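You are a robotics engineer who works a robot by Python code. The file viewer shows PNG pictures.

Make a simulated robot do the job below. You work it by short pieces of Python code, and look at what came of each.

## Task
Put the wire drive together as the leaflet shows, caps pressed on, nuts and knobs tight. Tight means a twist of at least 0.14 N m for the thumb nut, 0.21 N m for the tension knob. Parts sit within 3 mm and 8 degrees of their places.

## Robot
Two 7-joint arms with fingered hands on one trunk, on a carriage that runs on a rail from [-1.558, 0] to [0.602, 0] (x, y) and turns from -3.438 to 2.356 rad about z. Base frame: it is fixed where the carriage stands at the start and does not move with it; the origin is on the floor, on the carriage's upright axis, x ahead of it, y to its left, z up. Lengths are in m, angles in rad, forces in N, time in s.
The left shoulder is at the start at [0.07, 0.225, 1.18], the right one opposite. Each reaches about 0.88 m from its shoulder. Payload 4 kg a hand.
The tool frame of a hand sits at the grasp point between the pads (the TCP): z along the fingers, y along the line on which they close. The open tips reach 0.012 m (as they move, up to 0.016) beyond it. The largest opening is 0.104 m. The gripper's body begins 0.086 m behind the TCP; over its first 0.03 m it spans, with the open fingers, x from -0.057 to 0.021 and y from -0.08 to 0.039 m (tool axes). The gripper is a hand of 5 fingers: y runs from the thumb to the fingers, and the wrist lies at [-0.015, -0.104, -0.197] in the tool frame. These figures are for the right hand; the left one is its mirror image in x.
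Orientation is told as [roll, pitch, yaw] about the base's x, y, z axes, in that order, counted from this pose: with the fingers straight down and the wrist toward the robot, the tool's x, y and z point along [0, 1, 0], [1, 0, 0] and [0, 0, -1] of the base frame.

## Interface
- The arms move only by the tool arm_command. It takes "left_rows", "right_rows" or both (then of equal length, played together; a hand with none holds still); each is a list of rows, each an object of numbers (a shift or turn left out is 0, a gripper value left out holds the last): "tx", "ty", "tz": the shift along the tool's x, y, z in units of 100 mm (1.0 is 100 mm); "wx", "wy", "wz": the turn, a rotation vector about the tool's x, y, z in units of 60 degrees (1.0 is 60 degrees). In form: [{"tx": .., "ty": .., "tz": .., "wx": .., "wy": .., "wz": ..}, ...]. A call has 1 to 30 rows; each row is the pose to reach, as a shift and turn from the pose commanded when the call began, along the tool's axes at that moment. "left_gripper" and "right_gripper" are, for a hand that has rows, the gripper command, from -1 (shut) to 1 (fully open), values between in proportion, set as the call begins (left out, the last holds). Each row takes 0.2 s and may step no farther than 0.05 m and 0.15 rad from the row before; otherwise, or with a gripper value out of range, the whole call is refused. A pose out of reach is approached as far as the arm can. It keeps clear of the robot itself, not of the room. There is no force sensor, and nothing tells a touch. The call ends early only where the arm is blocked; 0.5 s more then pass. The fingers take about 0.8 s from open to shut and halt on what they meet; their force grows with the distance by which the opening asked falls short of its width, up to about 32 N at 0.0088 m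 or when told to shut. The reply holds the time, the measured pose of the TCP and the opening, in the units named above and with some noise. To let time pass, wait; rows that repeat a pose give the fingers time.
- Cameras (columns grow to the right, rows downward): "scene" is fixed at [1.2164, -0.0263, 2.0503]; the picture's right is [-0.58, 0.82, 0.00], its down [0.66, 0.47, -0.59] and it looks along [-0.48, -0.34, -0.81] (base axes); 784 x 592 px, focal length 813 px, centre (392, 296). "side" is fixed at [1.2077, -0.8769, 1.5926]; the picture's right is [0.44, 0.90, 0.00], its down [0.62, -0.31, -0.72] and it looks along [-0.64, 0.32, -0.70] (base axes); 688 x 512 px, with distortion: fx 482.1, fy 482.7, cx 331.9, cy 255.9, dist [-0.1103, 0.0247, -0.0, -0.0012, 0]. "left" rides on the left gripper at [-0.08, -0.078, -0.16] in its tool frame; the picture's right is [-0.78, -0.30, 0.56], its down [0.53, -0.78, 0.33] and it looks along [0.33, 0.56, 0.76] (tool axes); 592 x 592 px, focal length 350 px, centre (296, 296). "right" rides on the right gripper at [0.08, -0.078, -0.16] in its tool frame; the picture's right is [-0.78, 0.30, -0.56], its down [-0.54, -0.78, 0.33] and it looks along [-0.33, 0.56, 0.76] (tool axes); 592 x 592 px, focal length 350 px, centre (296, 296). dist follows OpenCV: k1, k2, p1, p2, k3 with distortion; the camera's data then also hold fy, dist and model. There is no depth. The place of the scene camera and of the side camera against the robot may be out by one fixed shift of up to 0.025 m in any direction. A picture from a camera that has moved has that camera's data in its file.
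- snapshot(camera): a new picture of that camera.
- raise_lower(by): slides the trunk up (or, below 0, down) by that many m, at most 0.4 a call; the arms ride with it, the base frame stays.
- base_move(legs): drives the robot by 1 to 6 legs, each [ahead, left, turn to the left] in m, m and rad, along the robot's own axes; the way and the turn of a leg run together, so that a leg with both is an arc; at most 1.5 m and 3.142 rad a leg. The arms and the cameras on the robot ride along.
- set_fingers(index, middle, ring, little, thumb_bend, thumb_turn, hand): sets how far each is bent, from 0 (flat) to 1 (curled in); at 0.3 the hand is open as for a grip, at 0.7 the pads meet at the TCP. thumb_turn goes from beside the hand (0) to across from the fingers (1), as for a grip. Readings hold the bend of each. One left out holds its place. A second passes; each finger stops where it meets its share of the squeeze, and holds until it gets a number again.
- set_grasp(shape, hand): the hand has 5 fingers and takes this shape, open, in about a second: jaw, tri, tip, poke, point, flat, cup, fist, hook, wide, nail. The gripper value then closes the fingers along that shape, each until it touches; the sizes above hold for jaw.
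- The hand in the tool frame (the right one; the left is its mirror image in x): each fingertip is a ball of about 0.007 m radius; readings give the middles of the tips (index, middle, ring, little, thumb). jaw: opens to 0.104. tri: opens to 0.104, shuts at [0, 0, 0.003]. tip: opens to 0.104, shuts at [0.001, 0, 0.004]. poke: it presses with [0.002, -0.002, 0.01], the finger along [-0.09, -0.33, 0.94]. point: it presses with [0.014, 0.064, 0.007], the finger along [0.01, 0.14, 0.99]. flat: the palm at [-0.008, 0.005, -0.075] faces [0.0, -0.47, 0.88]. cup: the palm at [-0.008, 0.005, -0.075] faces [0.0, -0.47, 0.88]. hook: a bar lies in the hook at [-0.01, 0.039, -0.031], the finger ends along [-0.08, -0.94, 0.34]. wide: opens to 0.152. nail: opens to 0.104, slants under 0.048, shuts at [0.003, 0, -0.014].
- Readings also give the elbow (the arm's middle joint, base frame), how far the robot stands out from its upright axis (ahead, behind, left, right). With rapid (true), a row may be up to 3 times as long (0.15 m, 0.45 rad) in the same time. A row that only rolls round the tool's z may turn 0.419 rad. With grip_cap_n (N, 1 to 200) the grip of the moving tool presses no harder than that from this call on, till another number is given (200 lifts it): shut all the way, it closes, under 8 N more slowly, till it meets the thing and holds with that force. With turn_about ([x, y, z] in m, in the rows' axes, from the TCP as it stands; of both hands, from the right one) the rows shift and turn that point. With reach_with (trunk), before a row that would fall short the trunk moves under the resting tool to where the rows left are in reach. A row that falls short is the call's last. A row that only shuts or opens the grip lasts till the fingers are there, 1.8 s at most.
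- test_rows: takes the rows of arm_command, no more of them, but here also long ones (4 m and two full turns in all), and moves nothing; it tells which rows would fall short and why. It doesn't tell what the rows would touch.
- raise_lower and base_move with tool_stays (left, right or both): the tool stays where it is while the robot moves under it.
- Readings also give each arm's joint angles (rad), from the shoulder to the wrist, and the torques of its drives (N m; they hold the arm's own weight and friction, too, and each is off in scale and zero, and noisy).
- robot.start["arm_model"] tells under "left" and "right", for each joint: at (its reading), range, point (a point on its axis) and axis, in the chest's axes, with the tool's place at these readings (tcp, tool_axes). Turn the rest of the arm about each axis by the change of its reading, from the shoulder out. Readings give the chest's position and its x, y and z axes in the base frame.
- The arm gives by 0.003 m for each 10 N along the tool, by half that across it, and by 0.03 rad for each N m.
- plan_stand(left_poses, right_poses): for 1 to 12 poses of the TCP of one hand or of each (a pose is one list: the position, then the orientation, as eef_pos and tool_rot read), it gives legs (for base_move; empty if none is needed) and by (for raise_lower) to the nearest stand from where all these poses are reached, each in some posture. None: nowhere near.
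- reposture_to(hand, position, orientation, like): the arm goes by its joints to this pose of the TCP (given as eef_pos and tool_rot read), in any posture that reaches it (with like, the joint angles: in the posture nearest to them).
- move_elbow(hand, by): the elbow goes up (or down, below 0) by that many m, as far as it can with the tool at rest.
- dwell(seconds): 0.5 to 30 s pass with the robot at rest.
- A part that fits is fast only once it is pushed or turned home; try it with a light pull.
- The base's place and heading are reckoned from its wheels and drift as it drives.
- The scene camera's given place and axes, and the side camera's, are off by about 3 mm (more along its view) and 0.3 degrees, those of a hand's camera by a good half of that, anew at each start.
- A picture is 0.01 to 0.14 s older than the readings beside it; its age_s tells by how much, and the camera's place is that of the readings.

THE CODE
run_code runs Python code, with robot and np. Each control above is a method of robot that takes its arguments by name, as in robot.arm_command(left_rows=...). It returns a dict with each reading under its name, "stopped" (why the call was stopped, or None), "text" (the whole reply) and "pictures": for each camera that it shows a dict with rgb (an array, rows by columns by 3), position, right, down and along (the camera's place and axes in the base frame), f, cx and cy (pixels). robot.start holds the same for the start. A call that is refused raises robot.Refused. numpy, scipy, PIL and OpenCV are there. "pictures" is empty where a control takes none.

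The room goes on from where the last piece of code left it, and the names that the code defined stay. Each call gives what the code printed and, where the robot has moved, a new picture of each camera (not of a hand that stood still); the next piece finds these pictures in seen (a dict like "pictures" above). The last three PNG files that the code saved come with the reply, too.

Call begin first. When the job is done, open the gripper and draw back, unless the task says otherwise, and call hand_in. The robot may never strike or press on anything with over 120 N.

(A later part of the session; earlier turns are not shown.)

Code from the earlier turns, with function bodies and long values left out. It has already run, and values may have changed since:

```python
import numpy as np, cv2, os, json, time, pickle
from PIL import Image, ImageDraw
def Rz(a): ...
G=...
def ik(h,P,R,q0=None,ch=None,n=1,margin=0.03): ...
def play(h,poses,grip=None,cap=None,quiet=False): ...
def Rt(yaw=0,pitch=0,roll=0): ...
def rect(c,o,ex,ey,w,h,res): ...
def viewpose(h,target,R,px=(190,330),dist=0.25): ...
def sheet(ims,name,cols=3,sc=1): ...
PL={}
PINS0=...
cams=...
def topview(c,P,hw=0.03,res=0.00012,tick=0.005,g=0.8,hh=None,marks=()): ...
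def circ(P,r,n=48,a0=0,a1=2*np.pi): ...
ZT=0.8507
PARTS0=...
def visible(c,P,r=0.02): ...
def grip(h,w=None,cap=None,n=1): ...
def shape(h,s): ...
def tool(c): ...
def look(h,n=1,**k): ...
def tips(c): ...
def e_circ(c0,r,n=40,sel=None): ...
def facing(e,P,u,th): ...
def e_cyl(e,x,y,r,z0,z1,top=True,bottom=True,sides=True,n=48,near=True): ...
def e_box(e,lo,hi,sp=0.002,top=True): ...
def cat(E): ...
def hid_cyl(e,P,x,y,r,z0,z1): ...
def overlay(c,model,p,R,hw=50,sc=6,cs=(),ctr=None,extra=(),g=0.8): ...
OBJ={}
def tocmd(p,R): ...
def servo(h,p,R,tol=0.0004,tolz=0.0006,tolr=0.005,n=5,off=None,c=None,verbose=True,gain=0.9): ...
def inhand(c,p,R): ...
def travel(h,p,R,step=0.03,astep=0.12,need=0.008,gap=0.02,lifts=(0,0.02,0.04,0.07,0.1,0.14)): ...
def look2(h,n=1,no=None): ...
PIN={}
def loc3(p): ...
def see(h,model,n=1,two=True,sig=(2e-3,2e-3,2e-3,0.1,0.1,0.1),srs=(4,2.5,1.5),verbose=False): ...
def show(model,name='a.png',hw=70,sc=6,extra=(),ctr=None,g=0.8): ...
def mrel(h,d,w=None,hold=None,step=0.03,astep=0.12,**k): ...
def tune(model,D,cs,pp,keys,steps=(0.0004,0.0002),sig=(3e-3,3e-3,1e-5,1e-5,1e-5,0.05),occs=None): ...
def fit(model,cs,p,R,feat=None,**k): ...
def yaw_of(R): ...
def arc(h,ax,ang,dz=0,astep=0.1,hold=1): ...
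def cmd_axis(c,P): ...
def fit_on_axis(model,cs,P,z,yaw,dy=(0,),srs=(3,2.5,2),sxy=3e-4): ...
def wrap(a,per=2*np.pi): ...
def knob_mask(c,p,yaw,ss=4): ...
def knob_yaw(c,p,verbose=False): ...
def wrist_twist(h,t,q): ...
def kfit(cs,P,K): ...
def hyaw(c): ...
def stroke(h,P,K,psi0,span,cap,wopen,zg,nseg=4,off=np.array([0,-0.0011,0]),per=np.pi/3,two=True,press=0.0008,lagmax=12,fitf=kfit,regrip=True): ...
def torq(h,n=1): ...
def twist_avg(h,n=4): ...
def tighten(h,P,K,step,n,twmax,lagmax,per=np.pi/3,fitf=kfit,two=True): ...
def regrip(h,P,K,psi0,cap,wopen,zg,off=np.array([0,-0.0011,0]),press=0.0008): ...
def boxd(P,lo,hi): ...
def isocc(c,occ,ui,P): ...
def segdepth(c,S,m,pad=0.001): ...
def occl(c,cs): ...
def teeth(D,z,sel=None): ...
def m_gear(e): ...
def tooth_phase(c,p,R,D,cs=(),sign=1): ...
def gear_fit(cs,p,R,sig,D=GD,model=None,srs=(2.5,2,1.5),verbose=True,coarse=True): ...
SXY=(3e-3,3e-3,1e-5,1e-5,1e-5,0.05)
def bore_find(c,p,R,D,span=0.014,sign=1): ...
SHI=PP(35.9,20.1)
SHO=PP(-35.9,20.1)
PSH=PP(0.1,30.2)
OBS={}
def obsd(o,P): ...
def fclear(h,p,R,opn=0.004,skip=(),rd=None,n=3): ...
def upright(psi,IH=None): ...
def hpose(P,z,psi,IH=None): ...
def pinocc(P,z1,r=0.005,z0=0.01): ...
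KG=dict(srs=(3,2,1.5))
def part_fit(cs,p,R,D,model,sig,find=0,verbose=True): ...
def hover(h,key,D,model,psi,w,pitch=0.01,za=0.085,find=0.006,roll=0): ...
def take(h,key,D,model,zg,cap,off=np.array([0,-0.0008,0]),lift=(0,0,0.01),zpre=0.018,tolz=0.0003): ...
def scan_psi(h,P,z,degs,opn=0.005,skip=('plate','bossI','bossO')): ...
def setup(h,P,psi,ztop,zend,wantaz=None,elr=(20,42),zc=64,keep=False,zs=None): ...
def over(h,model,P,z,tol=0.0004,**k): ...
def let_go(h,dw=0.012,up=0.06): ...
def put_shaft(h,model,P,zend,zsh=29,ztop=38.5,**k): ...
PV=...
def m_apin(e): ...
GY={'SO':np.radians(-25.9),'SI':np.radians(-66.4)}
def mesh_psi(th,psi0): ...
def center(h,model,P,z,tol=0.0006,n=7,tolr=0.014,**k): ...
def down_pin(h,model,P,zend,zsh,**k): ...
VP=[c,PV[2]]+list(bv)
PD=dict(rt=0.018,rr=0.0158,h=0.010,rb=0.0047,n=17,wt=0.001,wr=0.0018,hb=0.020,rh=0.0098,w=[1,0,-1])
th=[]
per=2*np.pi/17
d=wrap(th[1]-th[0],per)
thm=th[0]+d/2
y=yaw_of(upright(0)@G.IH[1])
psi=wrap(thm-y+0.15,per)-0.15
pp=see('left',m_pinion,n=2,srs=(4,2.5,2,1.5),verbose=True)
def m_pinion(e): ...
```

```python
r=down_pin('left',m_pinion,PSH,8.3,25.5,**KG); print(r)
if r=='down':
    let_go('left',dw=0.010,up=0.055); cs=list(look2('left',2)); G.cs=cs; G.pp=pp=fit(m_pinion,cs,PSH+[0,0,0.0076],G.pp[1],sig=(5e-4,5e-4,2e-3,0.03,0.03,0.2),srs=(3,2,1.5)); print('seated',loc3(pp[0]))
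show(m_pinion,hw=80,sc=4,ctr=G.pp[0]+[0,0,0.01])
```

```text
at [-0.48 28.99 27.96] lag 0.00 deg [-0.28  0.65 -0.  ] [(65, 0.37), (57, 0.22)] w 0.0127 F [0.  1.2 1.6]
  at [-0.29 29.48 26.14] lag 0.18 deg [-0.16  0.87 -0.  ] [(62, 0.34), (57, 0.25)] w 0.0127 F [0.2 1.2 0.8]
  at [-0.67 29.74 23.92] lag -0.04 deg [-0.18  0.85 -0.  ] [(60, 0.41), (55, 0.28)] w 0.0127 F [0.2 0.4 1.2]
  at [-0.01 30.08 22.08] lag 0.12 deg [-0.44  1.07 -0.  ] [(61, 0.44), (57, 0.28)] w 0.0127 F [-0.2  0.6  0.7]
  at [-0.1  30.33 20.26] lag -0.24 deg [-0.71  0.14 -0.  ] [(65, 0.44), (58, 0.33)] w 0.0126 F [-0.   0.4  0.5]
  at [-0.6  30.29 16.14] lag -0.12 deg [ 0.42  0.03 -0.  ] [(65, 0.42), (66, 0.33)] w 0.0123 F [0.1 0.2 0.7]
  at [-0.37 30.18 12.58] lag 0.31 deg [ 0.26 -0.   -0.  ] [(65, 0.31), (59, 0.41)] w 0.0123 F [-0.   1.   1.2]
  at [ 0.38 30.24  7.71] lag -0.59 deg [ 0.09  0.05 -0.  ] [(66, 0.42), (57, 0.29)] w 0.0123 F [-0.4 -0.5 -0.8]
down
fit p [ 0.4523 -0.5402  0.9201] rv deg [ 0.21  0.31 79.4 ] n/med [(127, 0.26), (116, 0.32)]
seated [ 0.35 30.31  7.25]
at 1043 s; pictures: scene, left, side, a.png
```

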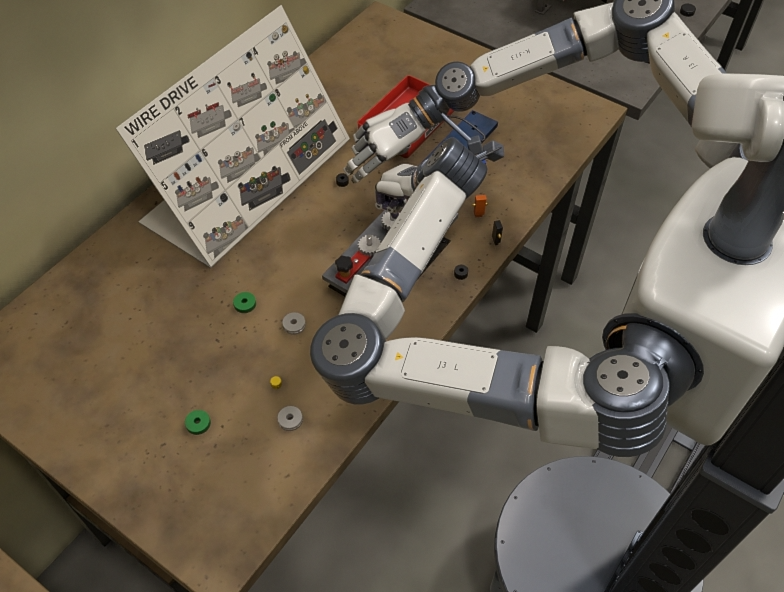

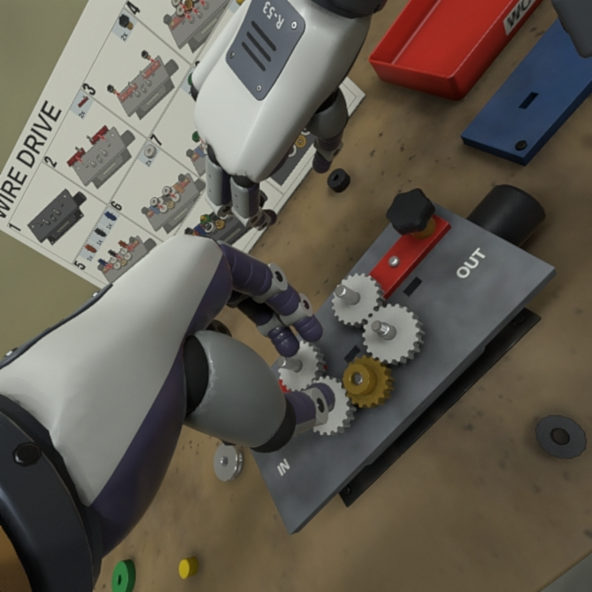

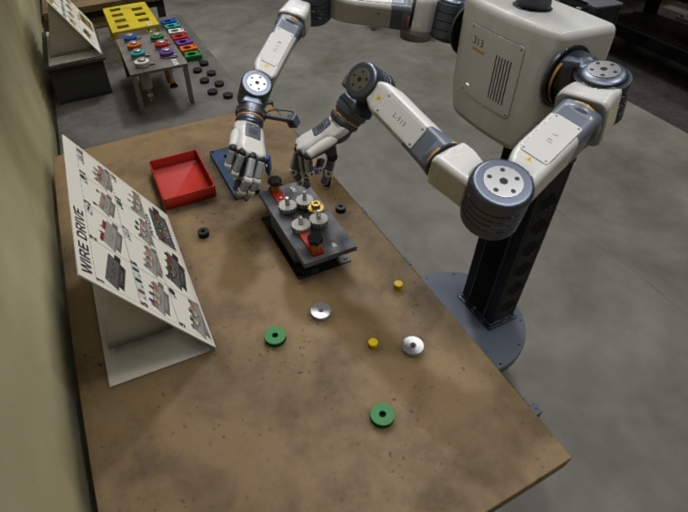

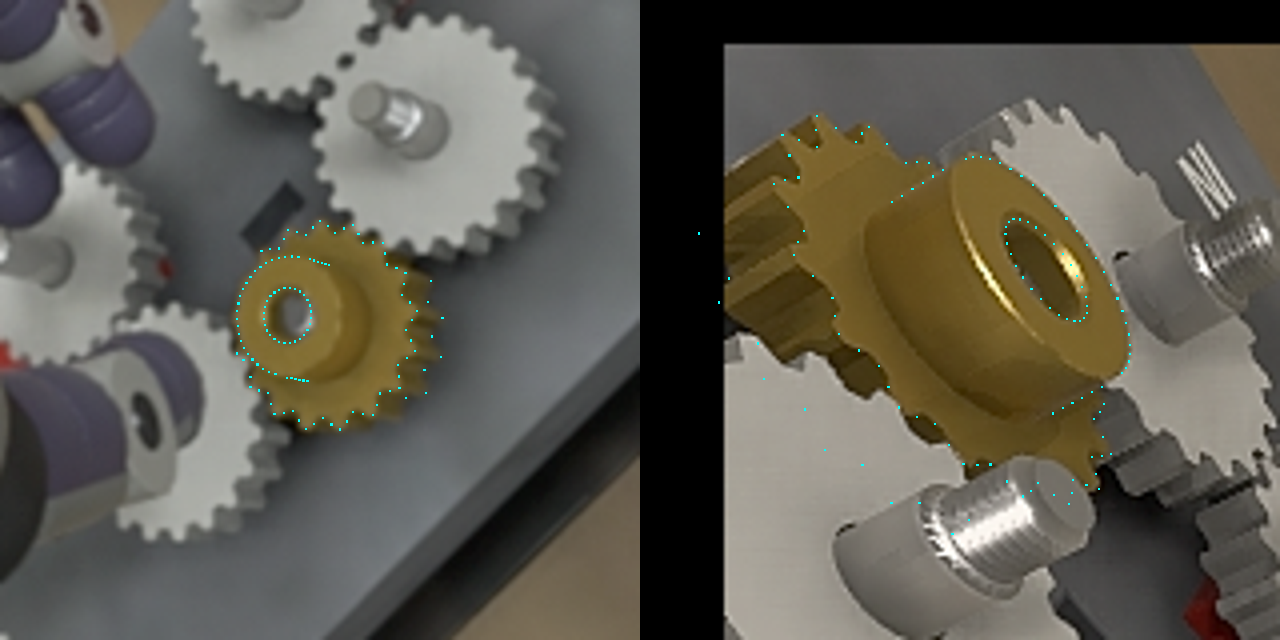

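```python
OBS['pin']=('c',0.1,30.2,17,7,17.4); OBS['hub']=('c',0.1,30.2,10,7,29.4); PINS0+= [(0,0.0302,0.02,0.018),(0,0.0302,0.012,0.03)]
mrel('left',[0,0,0.02]); travel('left',np.array([0.62,-0.55,1.03]),Rt(-0.4))
GV=[]
tg=np.array([0.24,-0.495,ZT+0.03])
for R,px,d in((Rt(0.2,0.35),(170,200),0.27),(Rt(1.3,0.3),(170,220),0.26),(Rt(-0.5,0.1),(170,230),0.26)):
    p=viewpose('right',tg,R,px,d); p[2]=max(p[2],ZT+0.125)
    try: travel('right',p,R); GV.append(look('right',3)); print(p,GV[-1]['n'])
    except RuntimeError as e: print(e)
ims=[]
for v in GV:
    for k in('blue','orange','black'): ims.append(overlay(v,None,PARTS0[k]+[0,0,0.028],np.eye(3),hw=55,sc=4,g=0.7))
sheet(ims,'a.png')
pl=PL['leaf']; print(pl.keys())
```

```text
[ 0.1197 -0.4191  0.9757] 202
[ 0.135  -0.5643  0.9757] 69
right hand would fall short: row 13, 14, 15, 16, 17 (row 13: joint 4 at its end (1 is at the shoulder); short by 0.009 m and 0.07 rad; the last pose is in reach with the trunk moved by 0.1 m; with reach_with the robot looks for a place from which the rows are in reach)
right fingertips at the last pose, as now bent (base frame): [[0.189, -0.422, 0.975], [0.173, -0.414, 0.975], [0.179, -0.368, 1.03], [0.17, -0.362, 1.037], [0.21, -0.364, 0.97]]
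dict_keys(['o', 'ex', 'ey', 'res', 'n', 's', 'hw'])
at 1052 s; pictures: scene, right, left, side, a.png
```

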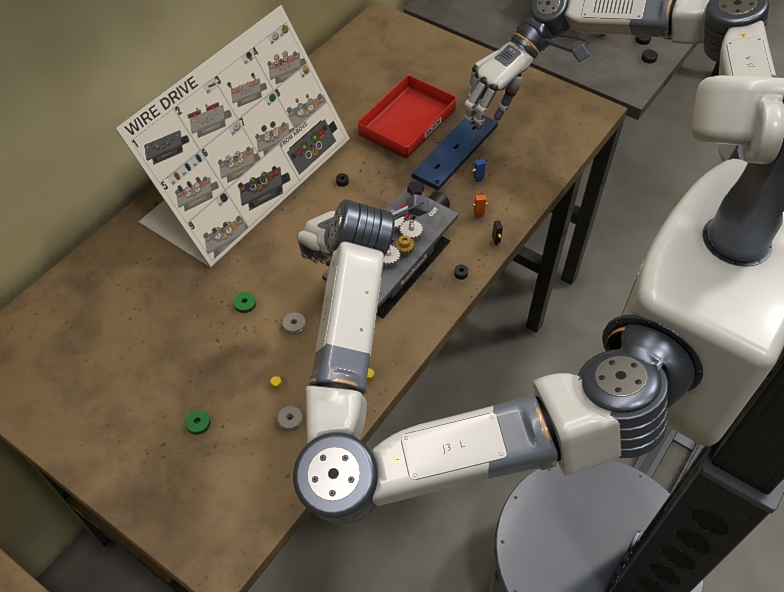

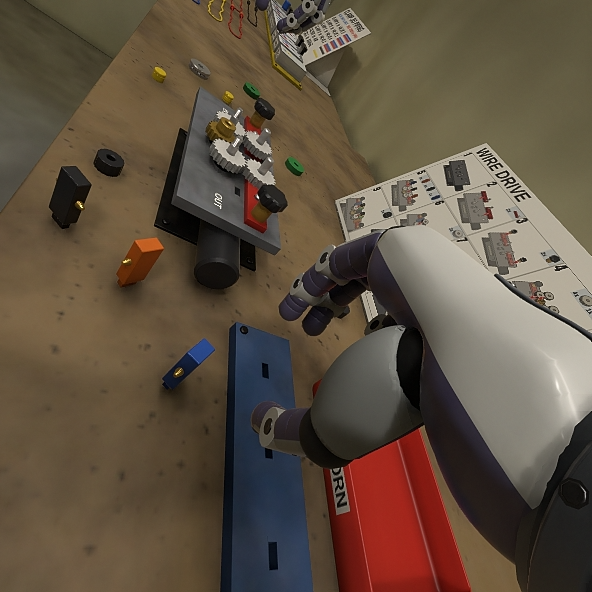

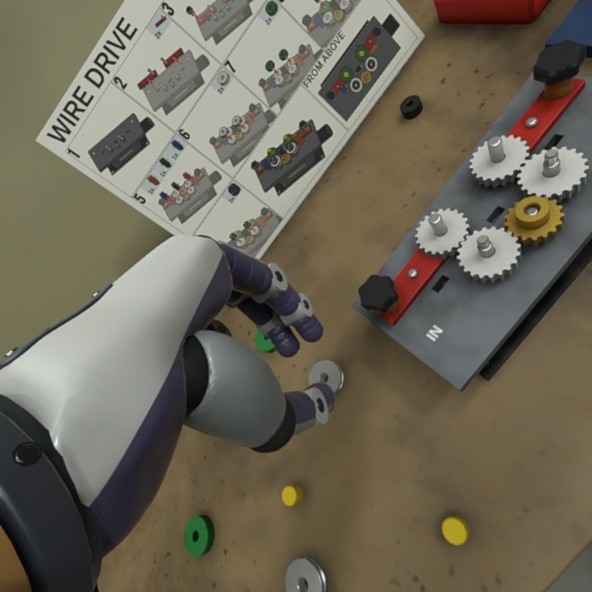

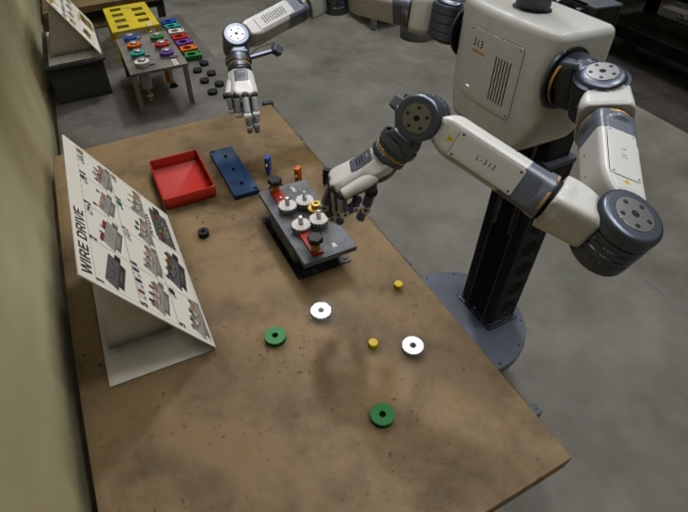

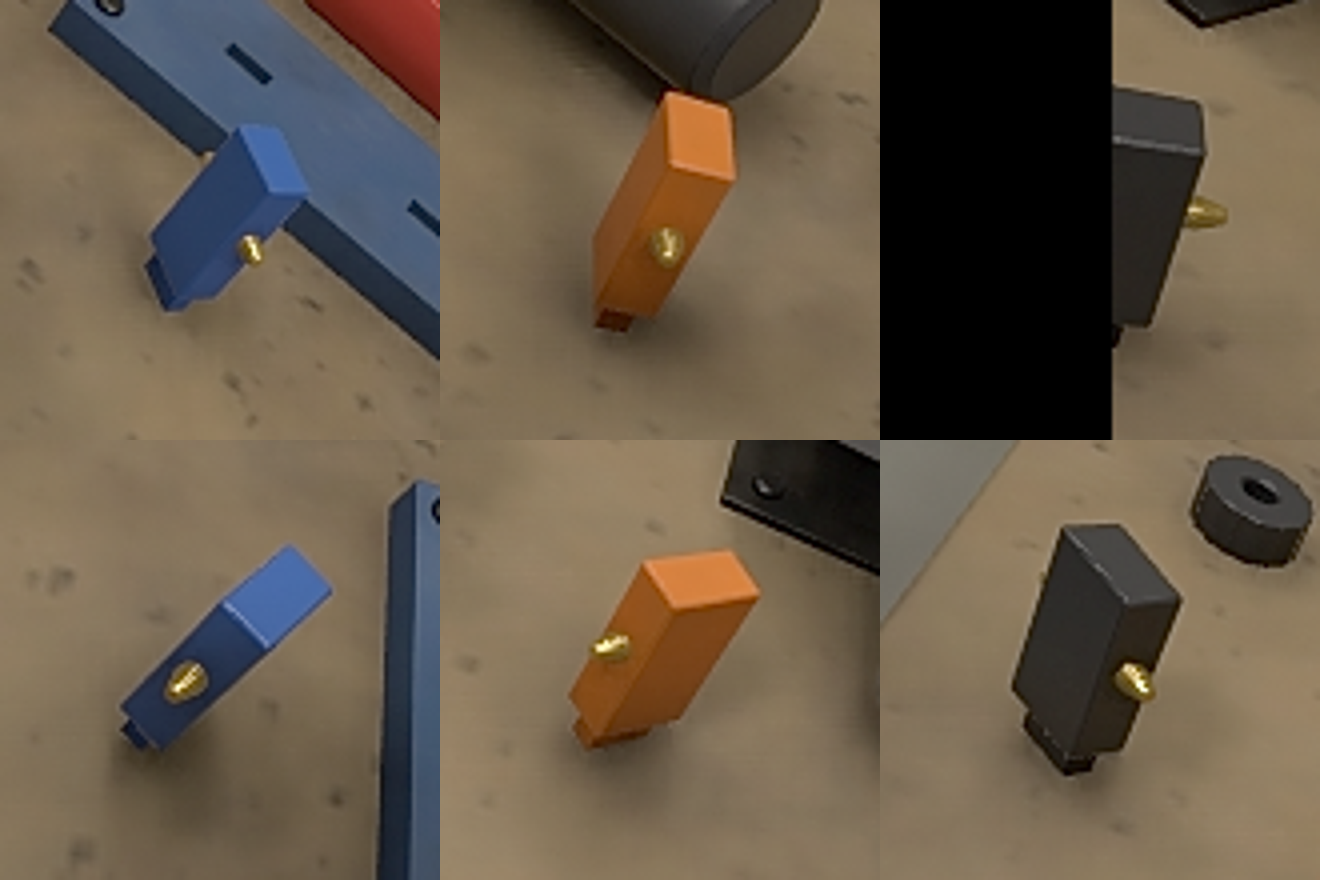

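```python
src='''
UD=dict(a=0.010,b=0.0055,z1=0.052,z0=0.007,ta=0.007,tb=0.003)
def m_guide(e):
    d=UD; P,T=cat(e_box(e,(-d['a'],-d['b'],d['z0']),(d['a'],d['b'],d['z1']),sp=0.0015))
    k=np.ones(len(P),bool)
    for s in(-1,1): k&=~hid_cyl(e,P,s*0.0135,0,0.0045,0.029,0.037)
    P2,T2=cat(e_box(e,(-d['ta'],-d['tb'],0),(d['ta'],d['tb'],d['z0']),sp=0.001,top=False))
    t=(d['z0']-P2[:,2])/(e[2]-P2[:,2]); Q=P2+t[:,None]*(e-P2); k2=((abs(Q[:,0])>d['a']+0.0006)|(abs(Q[:,1])>d['b']+0.0006))&(P2[:,2]+ZG[0]>0.0005)
    return cat([(P[k],T[k]),(P2[k2],T2[k2])])
ZG=[1.0]
'''
open('lib32.py','w').write(src); exec(src)
ims=[]
for k in('blue','orange','black'): ims.append(topview(GV[1],PARTS0[k]+[0,0,0.052],hw=0.025,res=0.000125))
sheet(ims,'a.png')
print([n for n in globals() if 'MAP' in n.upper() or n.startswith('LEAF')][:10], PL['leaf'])
```

```text
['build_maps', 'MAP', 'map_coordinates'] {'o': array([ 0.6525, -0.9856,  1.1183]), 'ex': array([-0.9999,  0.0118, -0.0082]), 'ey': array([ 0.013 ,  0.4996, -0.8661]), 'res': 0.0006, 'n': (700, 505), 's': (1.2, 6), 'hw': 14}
at 1052 s; pictures: a.png
```

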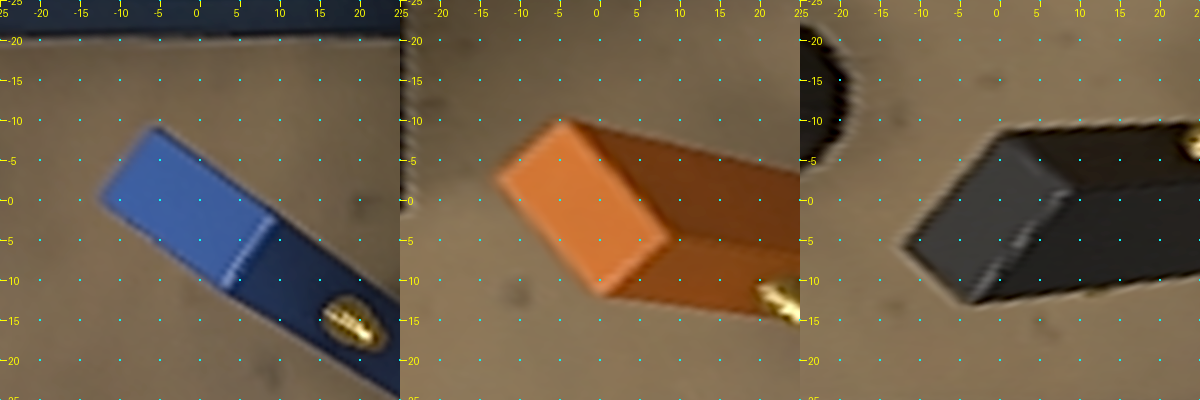

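```python
ims=[]
for k,y in(('blue',-35),('orange',-48),('black',48)):
    V=[GV[0],GV[1],PV[2]] if k!='black' else [GV[1],PV[0],VP[0]]
    pp=fit(m_guide,V,PARTS0[k]+[0.0017,0.001,0],Rz(np.radians(y)),sig=SXY[:5]+(0.1,),srs=(5,3,2,1.5))
    if k=='orange':
        tune(m_guide,UD,V,pp,['a','b','z1','z0','ta','tb'],steps=(0.0004,0.0002))
    OBJ[k]=pp; ims+=[overlay(v,m_guide,*pp,hw=50,sc=4,ctr=pp[0]+[0,0,0.028]) for v in V]
sheet(ims,'a.png')
pl=PL['leaf']; best=[]
for i,cc in enumerate(cams+PV):
    for name,(x0,y0,w,h_) in(('s5',(0.0,0.11,0.115,0.10)),('top',(0.30,0.20,0.12,0.10))):
        P=pl['o']+pl['ex']*(x0+w/2)+pl['ey']*(y0+h_/2)
        if visible(cc,P,0.04): best.append((name,np.linalg.norm(cc['position']-P)*(1 if cc['cam']=='right' else 1.2),i,(x0,y0,w,h_)))
ims=[]
for name in('s5','top'):
    b=sorted([x for x in best if x[0]==name],key=lambda x:x[1])[0]; x0,y0,w,h_=b[3]; cc=(cams+PV)[b[2]]
    ims.append(Image.fromarray(np.asarray(rect(cc,pl['o']+pl['ex']*x0+pl['ey']*y0,pl['ex'],pl['ey'],0.12,0.10,0.00017))))
sheet(ims,'b.png')
```

```text
fit p [ 0.1774 -0.5513  0.8507] rv deg [ -0.     0.   -40.27] n/med [(160, 0.4), (108, 0.5), (136, 0.51)]
fit p [ 0.2579 -0.5003  0.8507] rv deg [ -0.    -0.   -49.34] n/med [(148, 0.38), (154, 0.56), (149, 0.64)]
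{'a': 9.2, 'b': 5.7, 'z1': 53.0, 'z0': 7.0, 'ta': 6.8, 'tb': 3.0} 0.196
fit p [ 0.2956 -0.438   0.8507] rv deg [ 0.    0.   47.71] n/med [(156, 0.37), (77, 0.24), (158, 0.34)]
at 1052 s; pictures: a.png, b.png
```

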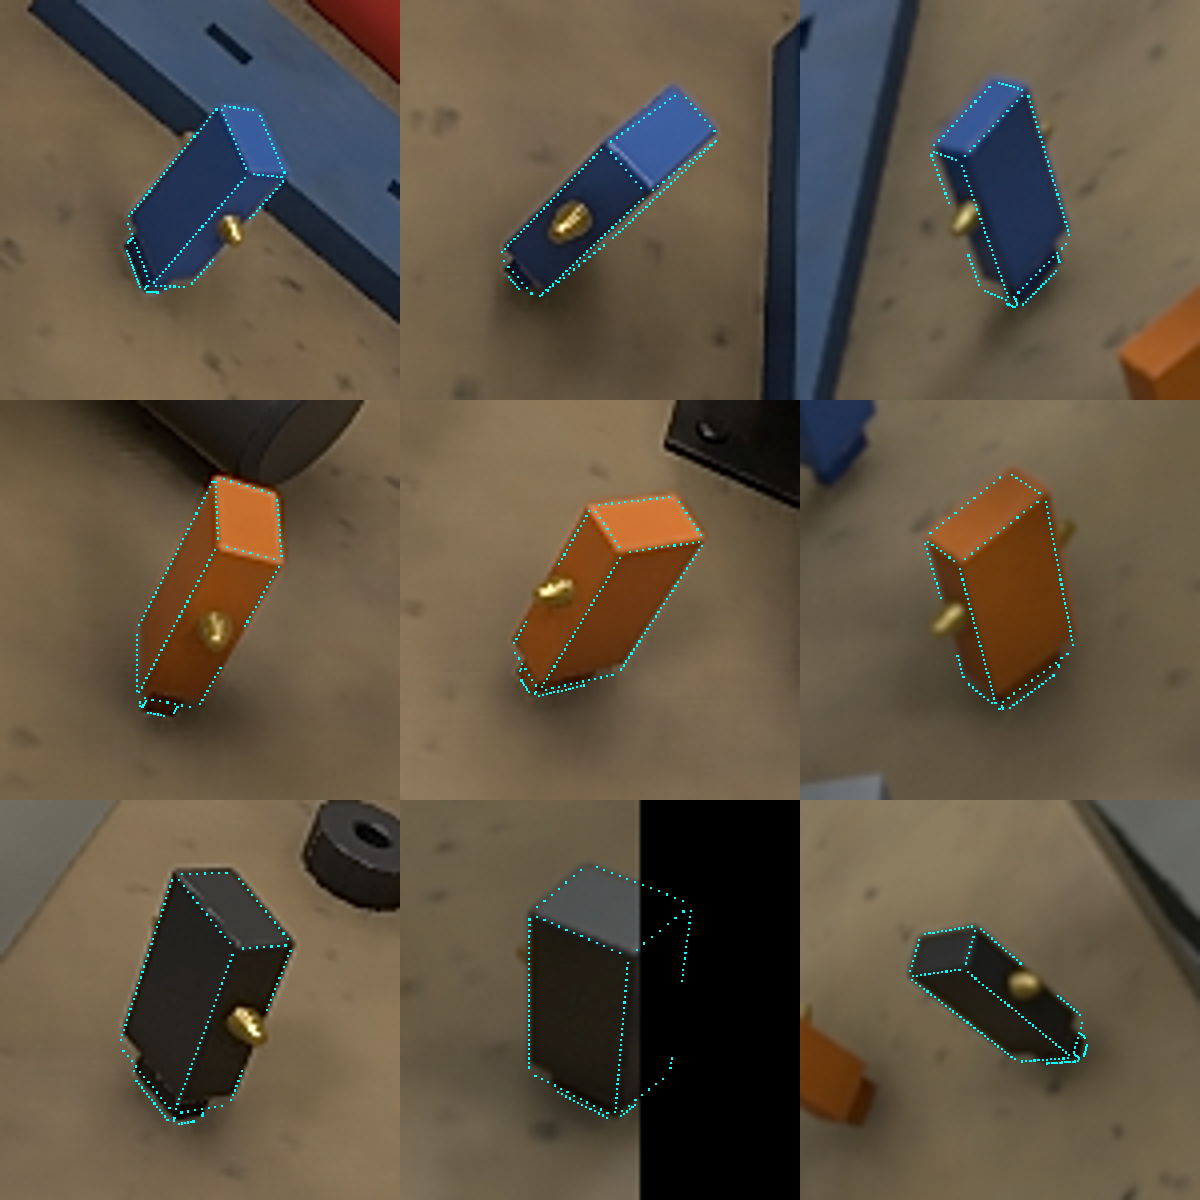

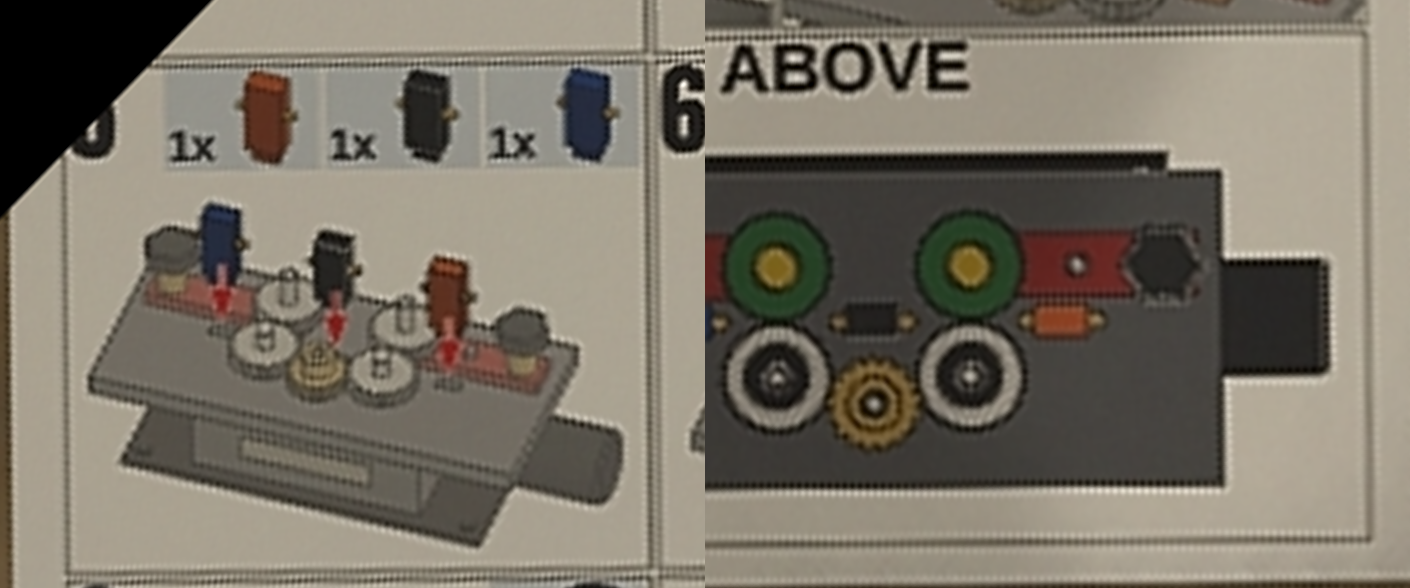

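```python
VG={'blue':[GV[0],GV[1],PV[2]],'orange':[GV[0],GV[1],PV[2]],'black':[GV[1],VP[0]]}
for z0 in(0.009,0.010):
    UD.update(z0=z0,z1=0.0535,a=0.0091,b=0.0057,ta=0.0068,tb=0.003)
    for k in VG:
        OBJ[k]=fit(m_guide,VG[k],*OBJ[k],sig=SXY[:5]+(0.1,),srs=(3,2,1.5))
for k in VG:
    tune(m_guide,UD,VG[k],OBJ[k],['a','b','z1','z0','ta','tb'],steps=(0.0004,0.0002))
    OBJ[k]=fit(m_guide,VG[k],*OBJ[k],sig=SXY[:5]+(0.1,),srs=(3,2,1.5))
ims=[]
for k in VG: ims+=[overlay(v,m_guide,*OBJ[k],hw=42,sc=5,ctr=OBJ[k][0]+[0,0,0.026]) for v in VG[k]]
sheet(ims,'a.png')
```

```text
fit p [ 0.1775 -0.5505  0.8507] rv deg [ -0.     0.   -37.08] n/med [(159, 0.46), (117, 0.2), (167, 0.31)]
fit p [ 0.2577 -0.4999  0.8507] rv deg [ -0.    -0.   -49.37] n/med [(153, 0.23), (164, 0.24), (162, 0.42)]
fit p [ 0.2961 -0.4379  0.8507] rv deg [-0.    0.   48.35] n/med [(165, 0.32), (167, 0.41)]
fit p [ 0.1775 -0.5505  0.8507] rv deg [ -0.     0.   -36.75] n/med [(164, 0.39), (117, 0.23), (167, 0.35)]
fit p [ 0.2576 -0.4998  0.8507] rv deg [ -0.    -0.   -49.25] n/med [(154, 0.19), (164, 0.19), (162, 0.37)]
fit p [ 0.2959 -0.438   0.8507] rv deg [-0.    0.   48.11] n/med [(166, 0.28), (167, 0.4)]
{'a': 9.3, 'b': 5.7, 'z1': 52.7, 'z0': 9.6, 'ta': 6.0, 'tb': 3.6} 0.226
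fit p [ 0.1774 -0.5505  0.8507] rv deg [ -0.    -0.   -37.13] n/med [(159, 0.23), (114, 0.15), (164, 0.28)]
{'a': 9.3, 'b': 5.7, 'z1': 53.1, 'z0': 10.0, 'ta': 6.2, 'tb': 3.4} 0.133
fit p [ 0.2576 -0.4998  0.8507] rv deg [ -0.    -0.   -49.18] n/med [(157, 0.11), (159, 0.11), (158, 0.17)]
{'a': 9.3, 'b': 5.7, 'z1': 53.5, 'z0': 10.8, 'ta': 6.2, 'tb': 3.4} 0.293
fit p [ 0.2958 -0.438   0.8507] rv deg [-0.   0.  47.6] n/med [(165, 0.18), (164, 0.4)]
at 1052 s; pictures: a.png
```

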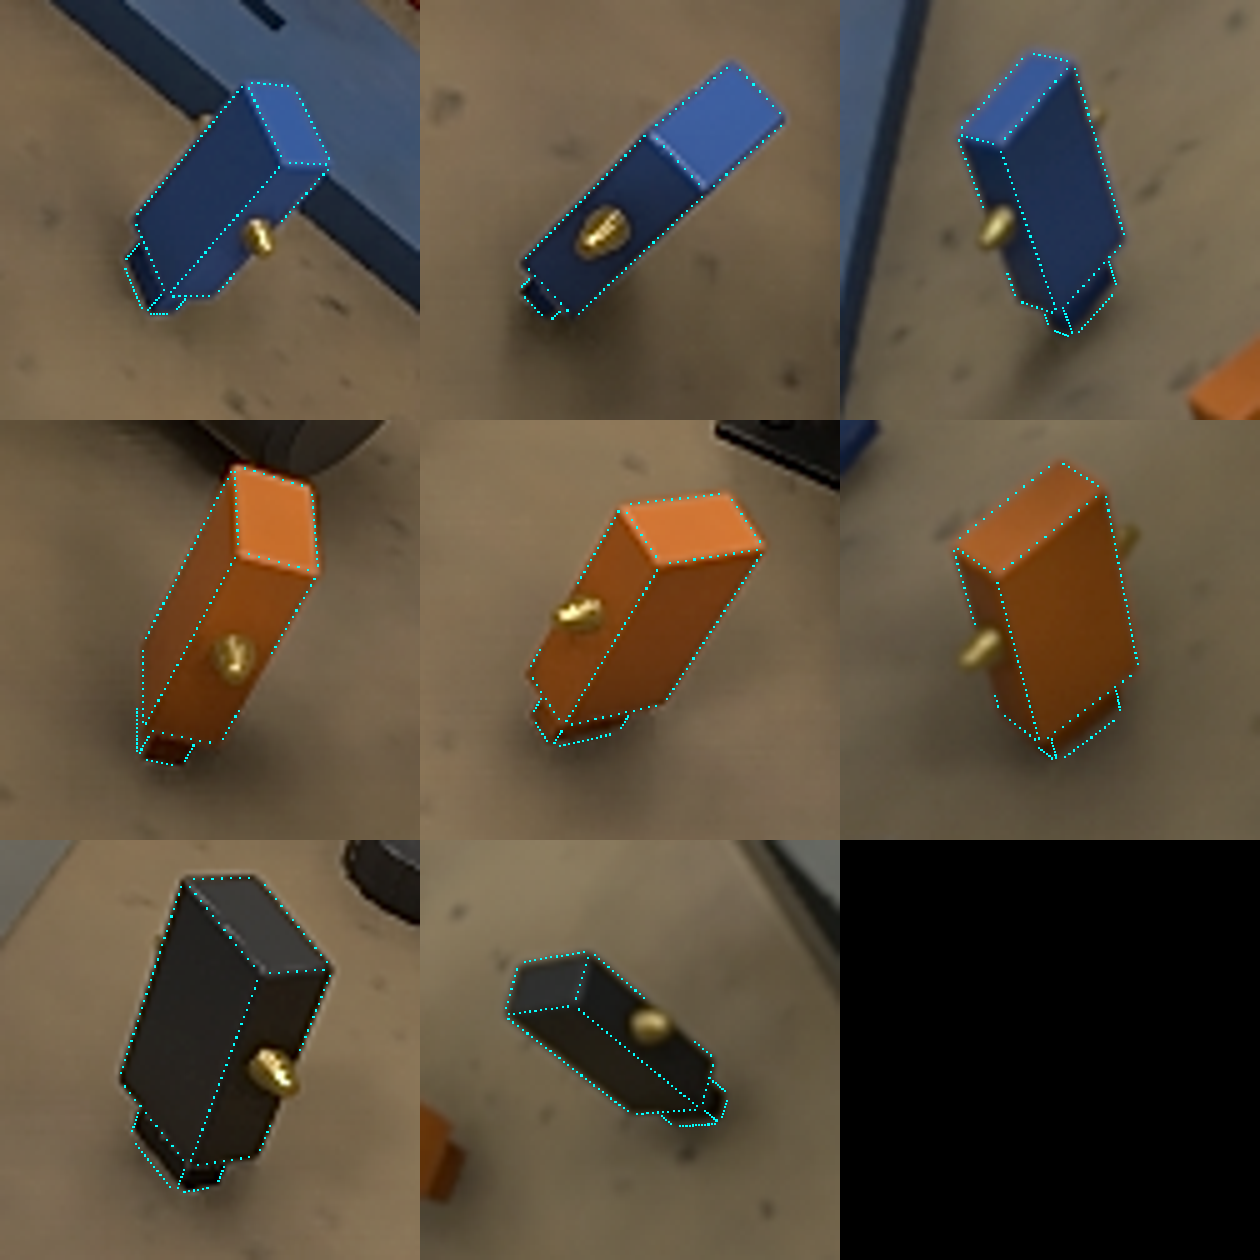

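```python
UD.update(a=0.0093,b=0.0057,z1=0.0531,z0=0.010,ta=0.0064,tb=0.0033)
SL={'blue':PIN['slI'],'black':PIN['slC'],'orange':PIN['slO']}; print({k:loc3(v) for k,v in SL.items()})
grip('right',0.010); print(G.last['right_fingertips']); grip('right',0.020); print(G.last['right_fingertips'],G.last['right_gripper_width'])
print([j['range'] for j in robot.start['arm_model']['right']['joints']] if 'joints' in robot.start['arm_model']['right'] else robot.start['arm_model']['right'].keys())
for k in SL:
    p,R=OBJ[k]
    for h in('right','left'):
        for z in (0.05,0.12):
            e,q=ik(h,*tocmd(p+[0,0,z],Rt(yaw_of(R))))[0]; print(k,h,z,round(e,4),q.round(2))
        e,q=ik(h,*tocmd(SL[k]+[0,0,0.04],Rt(0)))[0]; print('   place',round(e,4),q.round(2))
```

```text
{'blue': array([69.68,  0.11, -0.  ]), 'black': array([-0.11,  0.11, -0.  ]), 'orange': array([-69.88,  -0.03,  -0.  ])}
[[0.0091, 0.0117, 0.0044], [-0.0094, 0.0113, 0.0043], [-0.0253, -0.0065, -0.0566], [-0.0365, -0.0084, -0.0619], [-0.0007, -0.0133, 0.0029]]
[[0.0089, 0.0175, 0.0042], [-0.0091, 0.0172, 0.0034], [-0.0253, -0.0065, -0.0566], [-0.0365, -0.0084, -0.0619], [0.0001, -0.018, 0.0035]] 0.0205
dict_keys(['at', 'range', 'point', 'axis', 'slides', 'tcp', 'tool_axes'])
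blue right 0.05 1.3501 [ 1.72  1.13 -2.54  2.13  2.83  1.03 -0.55]
blue right 0.12 0.0 [ 1.56  0.98 -1.66  2.    0.89 -1.57  1.71]
   place 0.0001 [ 2.   -0.   -2.23  1.63  1.26 -0.95  1.81]
blue left 0.05 0.0 [ 1.24 -0.35 -1.44  0.95  0.77 -1.07  0.73]
blue left 0.12 0.0 [ 1.38 -0.34 -1.41  1.01  0.88 -1.16  0.74]
   place 0.0 [ 1.21  0.5  -1.28  1.85  0.68 -1.55  1.22]
black right 0.05 0.0 [ 1.29  1.15 -1.6   2.23  1.06 -0.8   0.39]
black right 0.12 0.0 [ 1.58  1.17 -1.69  2.28  1.28 -0.87  0.38]
   place 0.0001 [ 1.95  0.24 -2.17  1.78  1.11 -1.01  1.76]
black left 0.05 0.0 [ 1.38 -0.37 -1.71  1.3   1.02 -1.98  2.45]
black left 0.12 0.0 [ 1.6  -0.37 -1.69  1.34  1.24 -1.98  2.47]
   place 0.0001 [ 1.27  0.31 -1.35  1.73  0.67 -1.58  1.31]
orange right 0.05 0.0 [ 0.31 -0.06 -0.25  2.05  2.53  1.98 -2.38]
orange right 0.12 0.0 [ 0.44 -0.32 -0.09  2.1   2.25  1.98 -2.72]
   place 0.0001 [ 1.89  0.48 -2.11  1.88  1.01 -1.05  1.64]
orange left 0.05 0.0 [ 1.19 -0.02 -1.43  1.47  0.8  -1.13  0.65]
orange left 0.12 0.0001 [ 1.32 -0.02 -1.39  1.51  0.92 -1.22  0.67]
   place 0.0001 [ 1.39  0.13 -1.5   1.57  0.75 -1.52  1.43]
at 1054 s; pictures: scene, right, side
```

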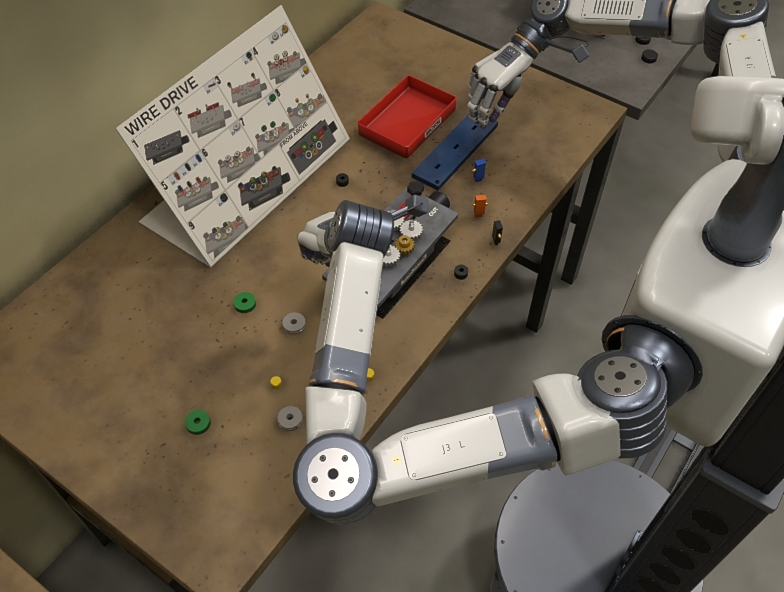

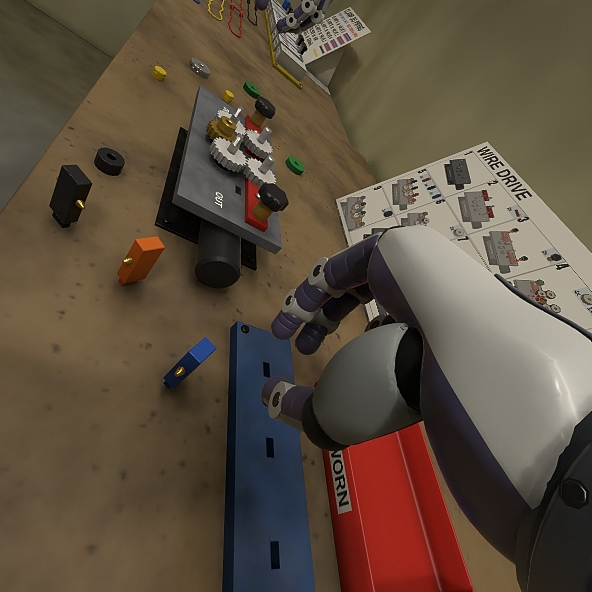

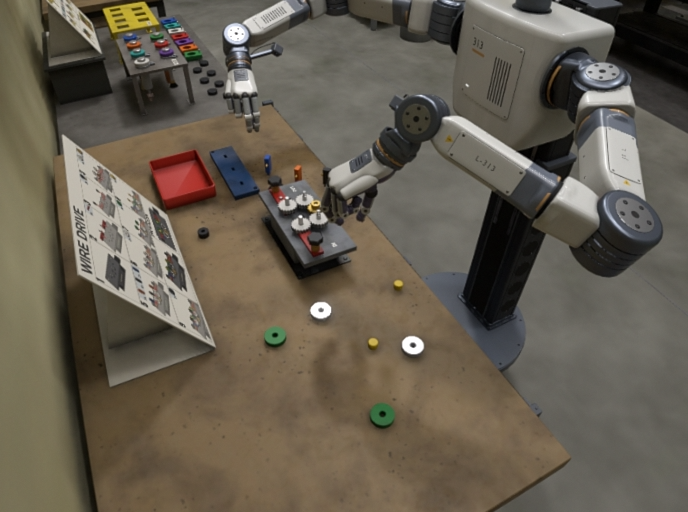

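```python
print(robot.start['arm_model']['right']['range'])
travel('right',np.array([0.06,-0.62,1.04]),Rt(1.0,0.2))
shape('left','tip'); grip('left',0.022); print(G.last['left_fingertips'],G.last['left_gripper_width'])
key='orange'; p,Ro=OBJ[key]; G.Rg=Rt(yaw_of(Ro),0.02)
travel('left',p+[0,0,0.105],G.Rg,step=0.025)
c=look('left',2); pp=fit(m_guide,[c],p,Ro,sig=(1e-3,1e-3,1e-5,1e-5,1e-5,0.02),srs=(3,2,1.5)); G.cs=[c]; G.pp=pp; print(((pp[0]-p)*1000).round(2),c['n'])
show(m_guide,hw=50,sc=6,ctr=p+[0,0,0.03])
```

```text
[[-1.15192, 2.96706], [-0.40143, 2.56563], [-2.56563, 2.56563], [0.03491, 2.51327], [-2.86234, 2.86234], [-2.00713, 2.00713], [-3.00197, 3.00197]]
[[-0.0001, 0.018, 0.0044], [0.009, -0.0028, -0.0474], [0.0252, -0.0068, -0.0556], [0.0367, -0.0079, -0.0621], [-0.0003, -0.0191, 0.003]] 0.023
fit p [ 0.2573 -0.4995  0.8507] rv deg [ -0.    -0.   -48.38] n/med [(125, 0.26)]
[-0.33  0.27 -0.  ] 96
at 1063 s; pictures: scene, right, left, side, a.png
```

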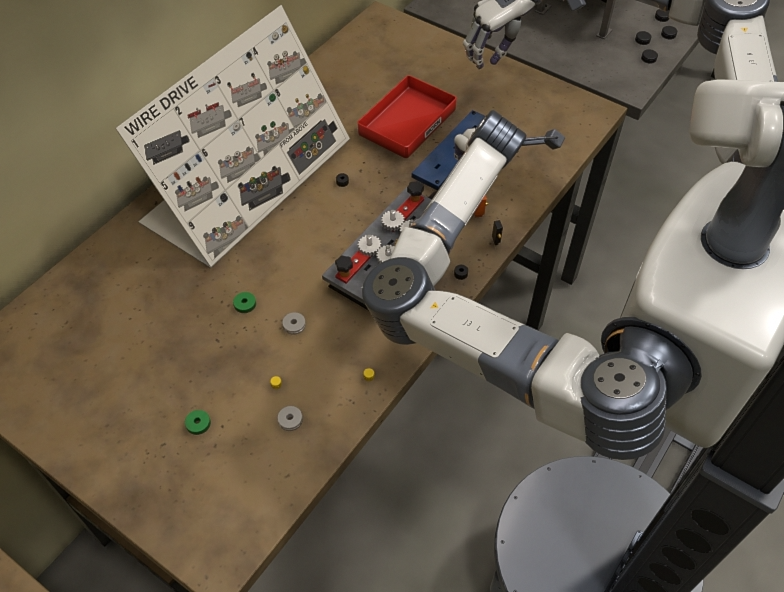

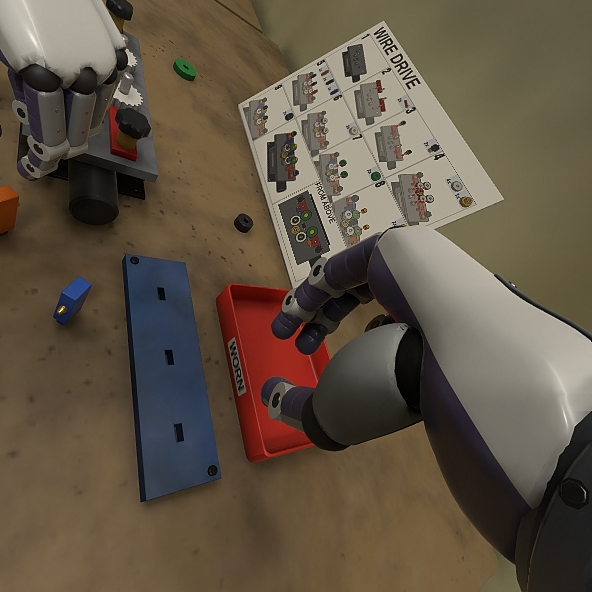

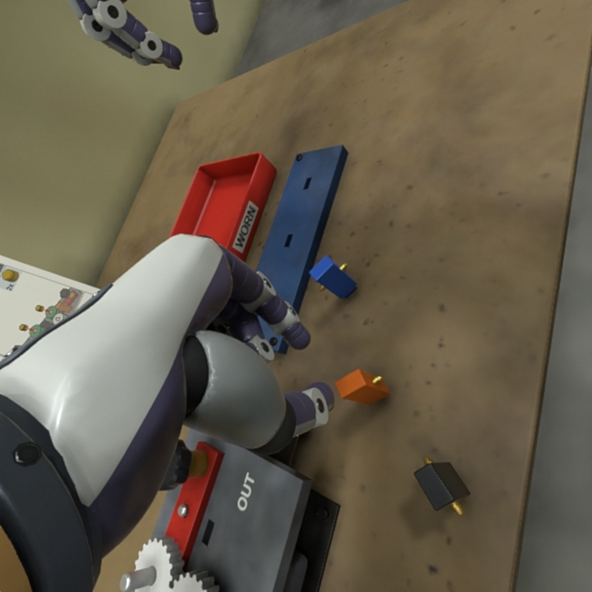

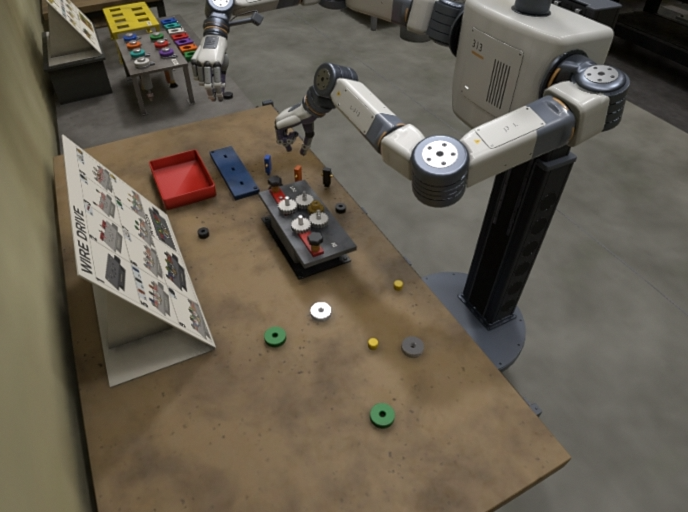

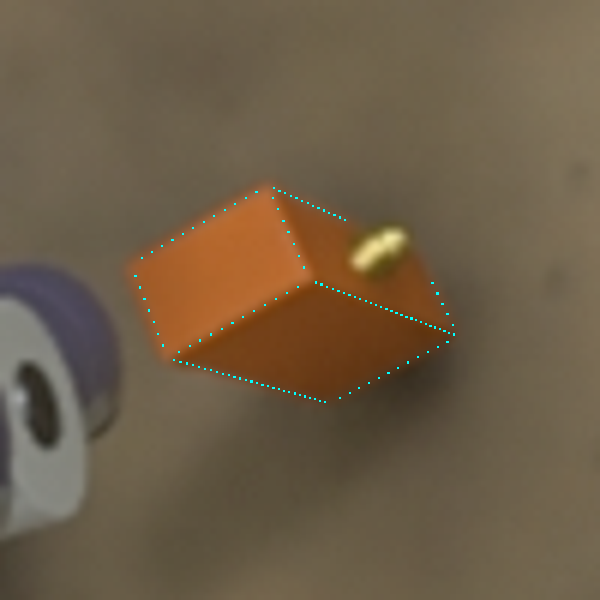

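```python
src='''
def take_guide(h,key,cap=7,zg=0.0485,off=np.array([0,-0.0007,0])):
    p,Ro=OBJ[key]; Rg=G.Rg; pt,R_=tool(G.cs[0]); print(fclear(h,p+[0,0,zg],Rg,opn=0,n=2)); zp=0.072
    e=p+[0,0,zp]-(pt+R_@off); mrel(h,[e[0],e[1],0],hold=0); mrel(h,[0,0,e[2]],step=0.012)
    c=servo(h,p+[0,0,zp],Rg,tol=0.0007,tolz=0.002,tolr=0.012,n=3,off=off)
    pp=fit(m_guide,[c],p,Ro,sig=(7e-4,7e-4,1e-5,1e-5,1e-5,0.02),srs=(3,2,1.5))
    if np.linalg.norm(pp[0]-p)>0.0015: raise RuntimeError('part not where expected')
    p=(p+pp[0])/2; pt,R_=tool(c); mrel(h,p+[0,0,zg]-(pt+R_@off),step=0.006)
    c=servo(h,p+[0,0,zg],Rg,tol=0.0007,tolz=0.001,tolr=0.02,n=4,off=off)
    grip(h,None,cap=cap); play(h,[G.cmd[h]]*3); c=look(h,2)
    pp=fit(m_guide,[c],p,Ro,sig=(5e-4,5e-4,2e-4,0.04,0.04,0.1),srs=(5,3,2,1.5)); G.IH=inhand(c,*pp)
    print('shut',G.last[h+'_gripper_width'],'in hand',(G.IH[0]*1000).round(2),(((tips(c)-pp[0])@pp[1])[[0,4]]*1000).round(1).tolist()); ims=[overlay(c,m_guide,*pp,hw=60,sc=5,ctr=p+[0,0,0.035])]
    mrel(h,[0,0,0.012],step=0.004); pp=see(h,m_guide,n=2,two=False,srs=(4,2.5,2,1.5),sig=(1.5e-3,1.5e-3,1e-3,0.05,0.05,0.05),verbose=True)
    print('lifted %.1f'%((pp[0][2]-ZT)*1000),G.last[h+'_gripper_width'],'in hand',(G.IH[0]*1000).round(2)); ims+=[overlay(G.cs[0],m_guide,*pp,hw=60,sc=5,ctr=pp[0]+[0,0,0.035])]; sheet(ims,'a.png')
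'''
open('lib33.py','w').write(src); exec(src)
take_guide('left','orange')
```

```text
[('plate', 40.0), ('knobO', 62.9)]
servo left it 1 err mm [-0.11  0.16  0.42] mrad [ 6.8 -2.6 -5.3]
fit p [ 0.2574 -0.4998  0.8507] rv deg [ -0.    -0.   -48.47] n/med [(107, 0.35)]
servo left it 0 err mm [ 0.63 -0.02  0.85] mrad [ 6.7 -3.3 -4.4]
fit p [ 0.2583 -0.4994  0.8507] rv deg [  0.76   0.36 -49.4 ] n/med [(99, 0.19)]
shut 0.0086 in hand [-0.35 -1.82 49.75] [[-1.0, -10.1, 46.8], [0.5, 11.5, 47.0]]
fit p [ 0.2585 -0.4996  0.8617] rv deg [  0.78   0.24 -49.28] n/med [(100, 0.17)]
lifted 11.0 0.0086 in hand [-0.28 -1.9  49.64]
at 1070 s; pictures: scene, left, side, a.png
```

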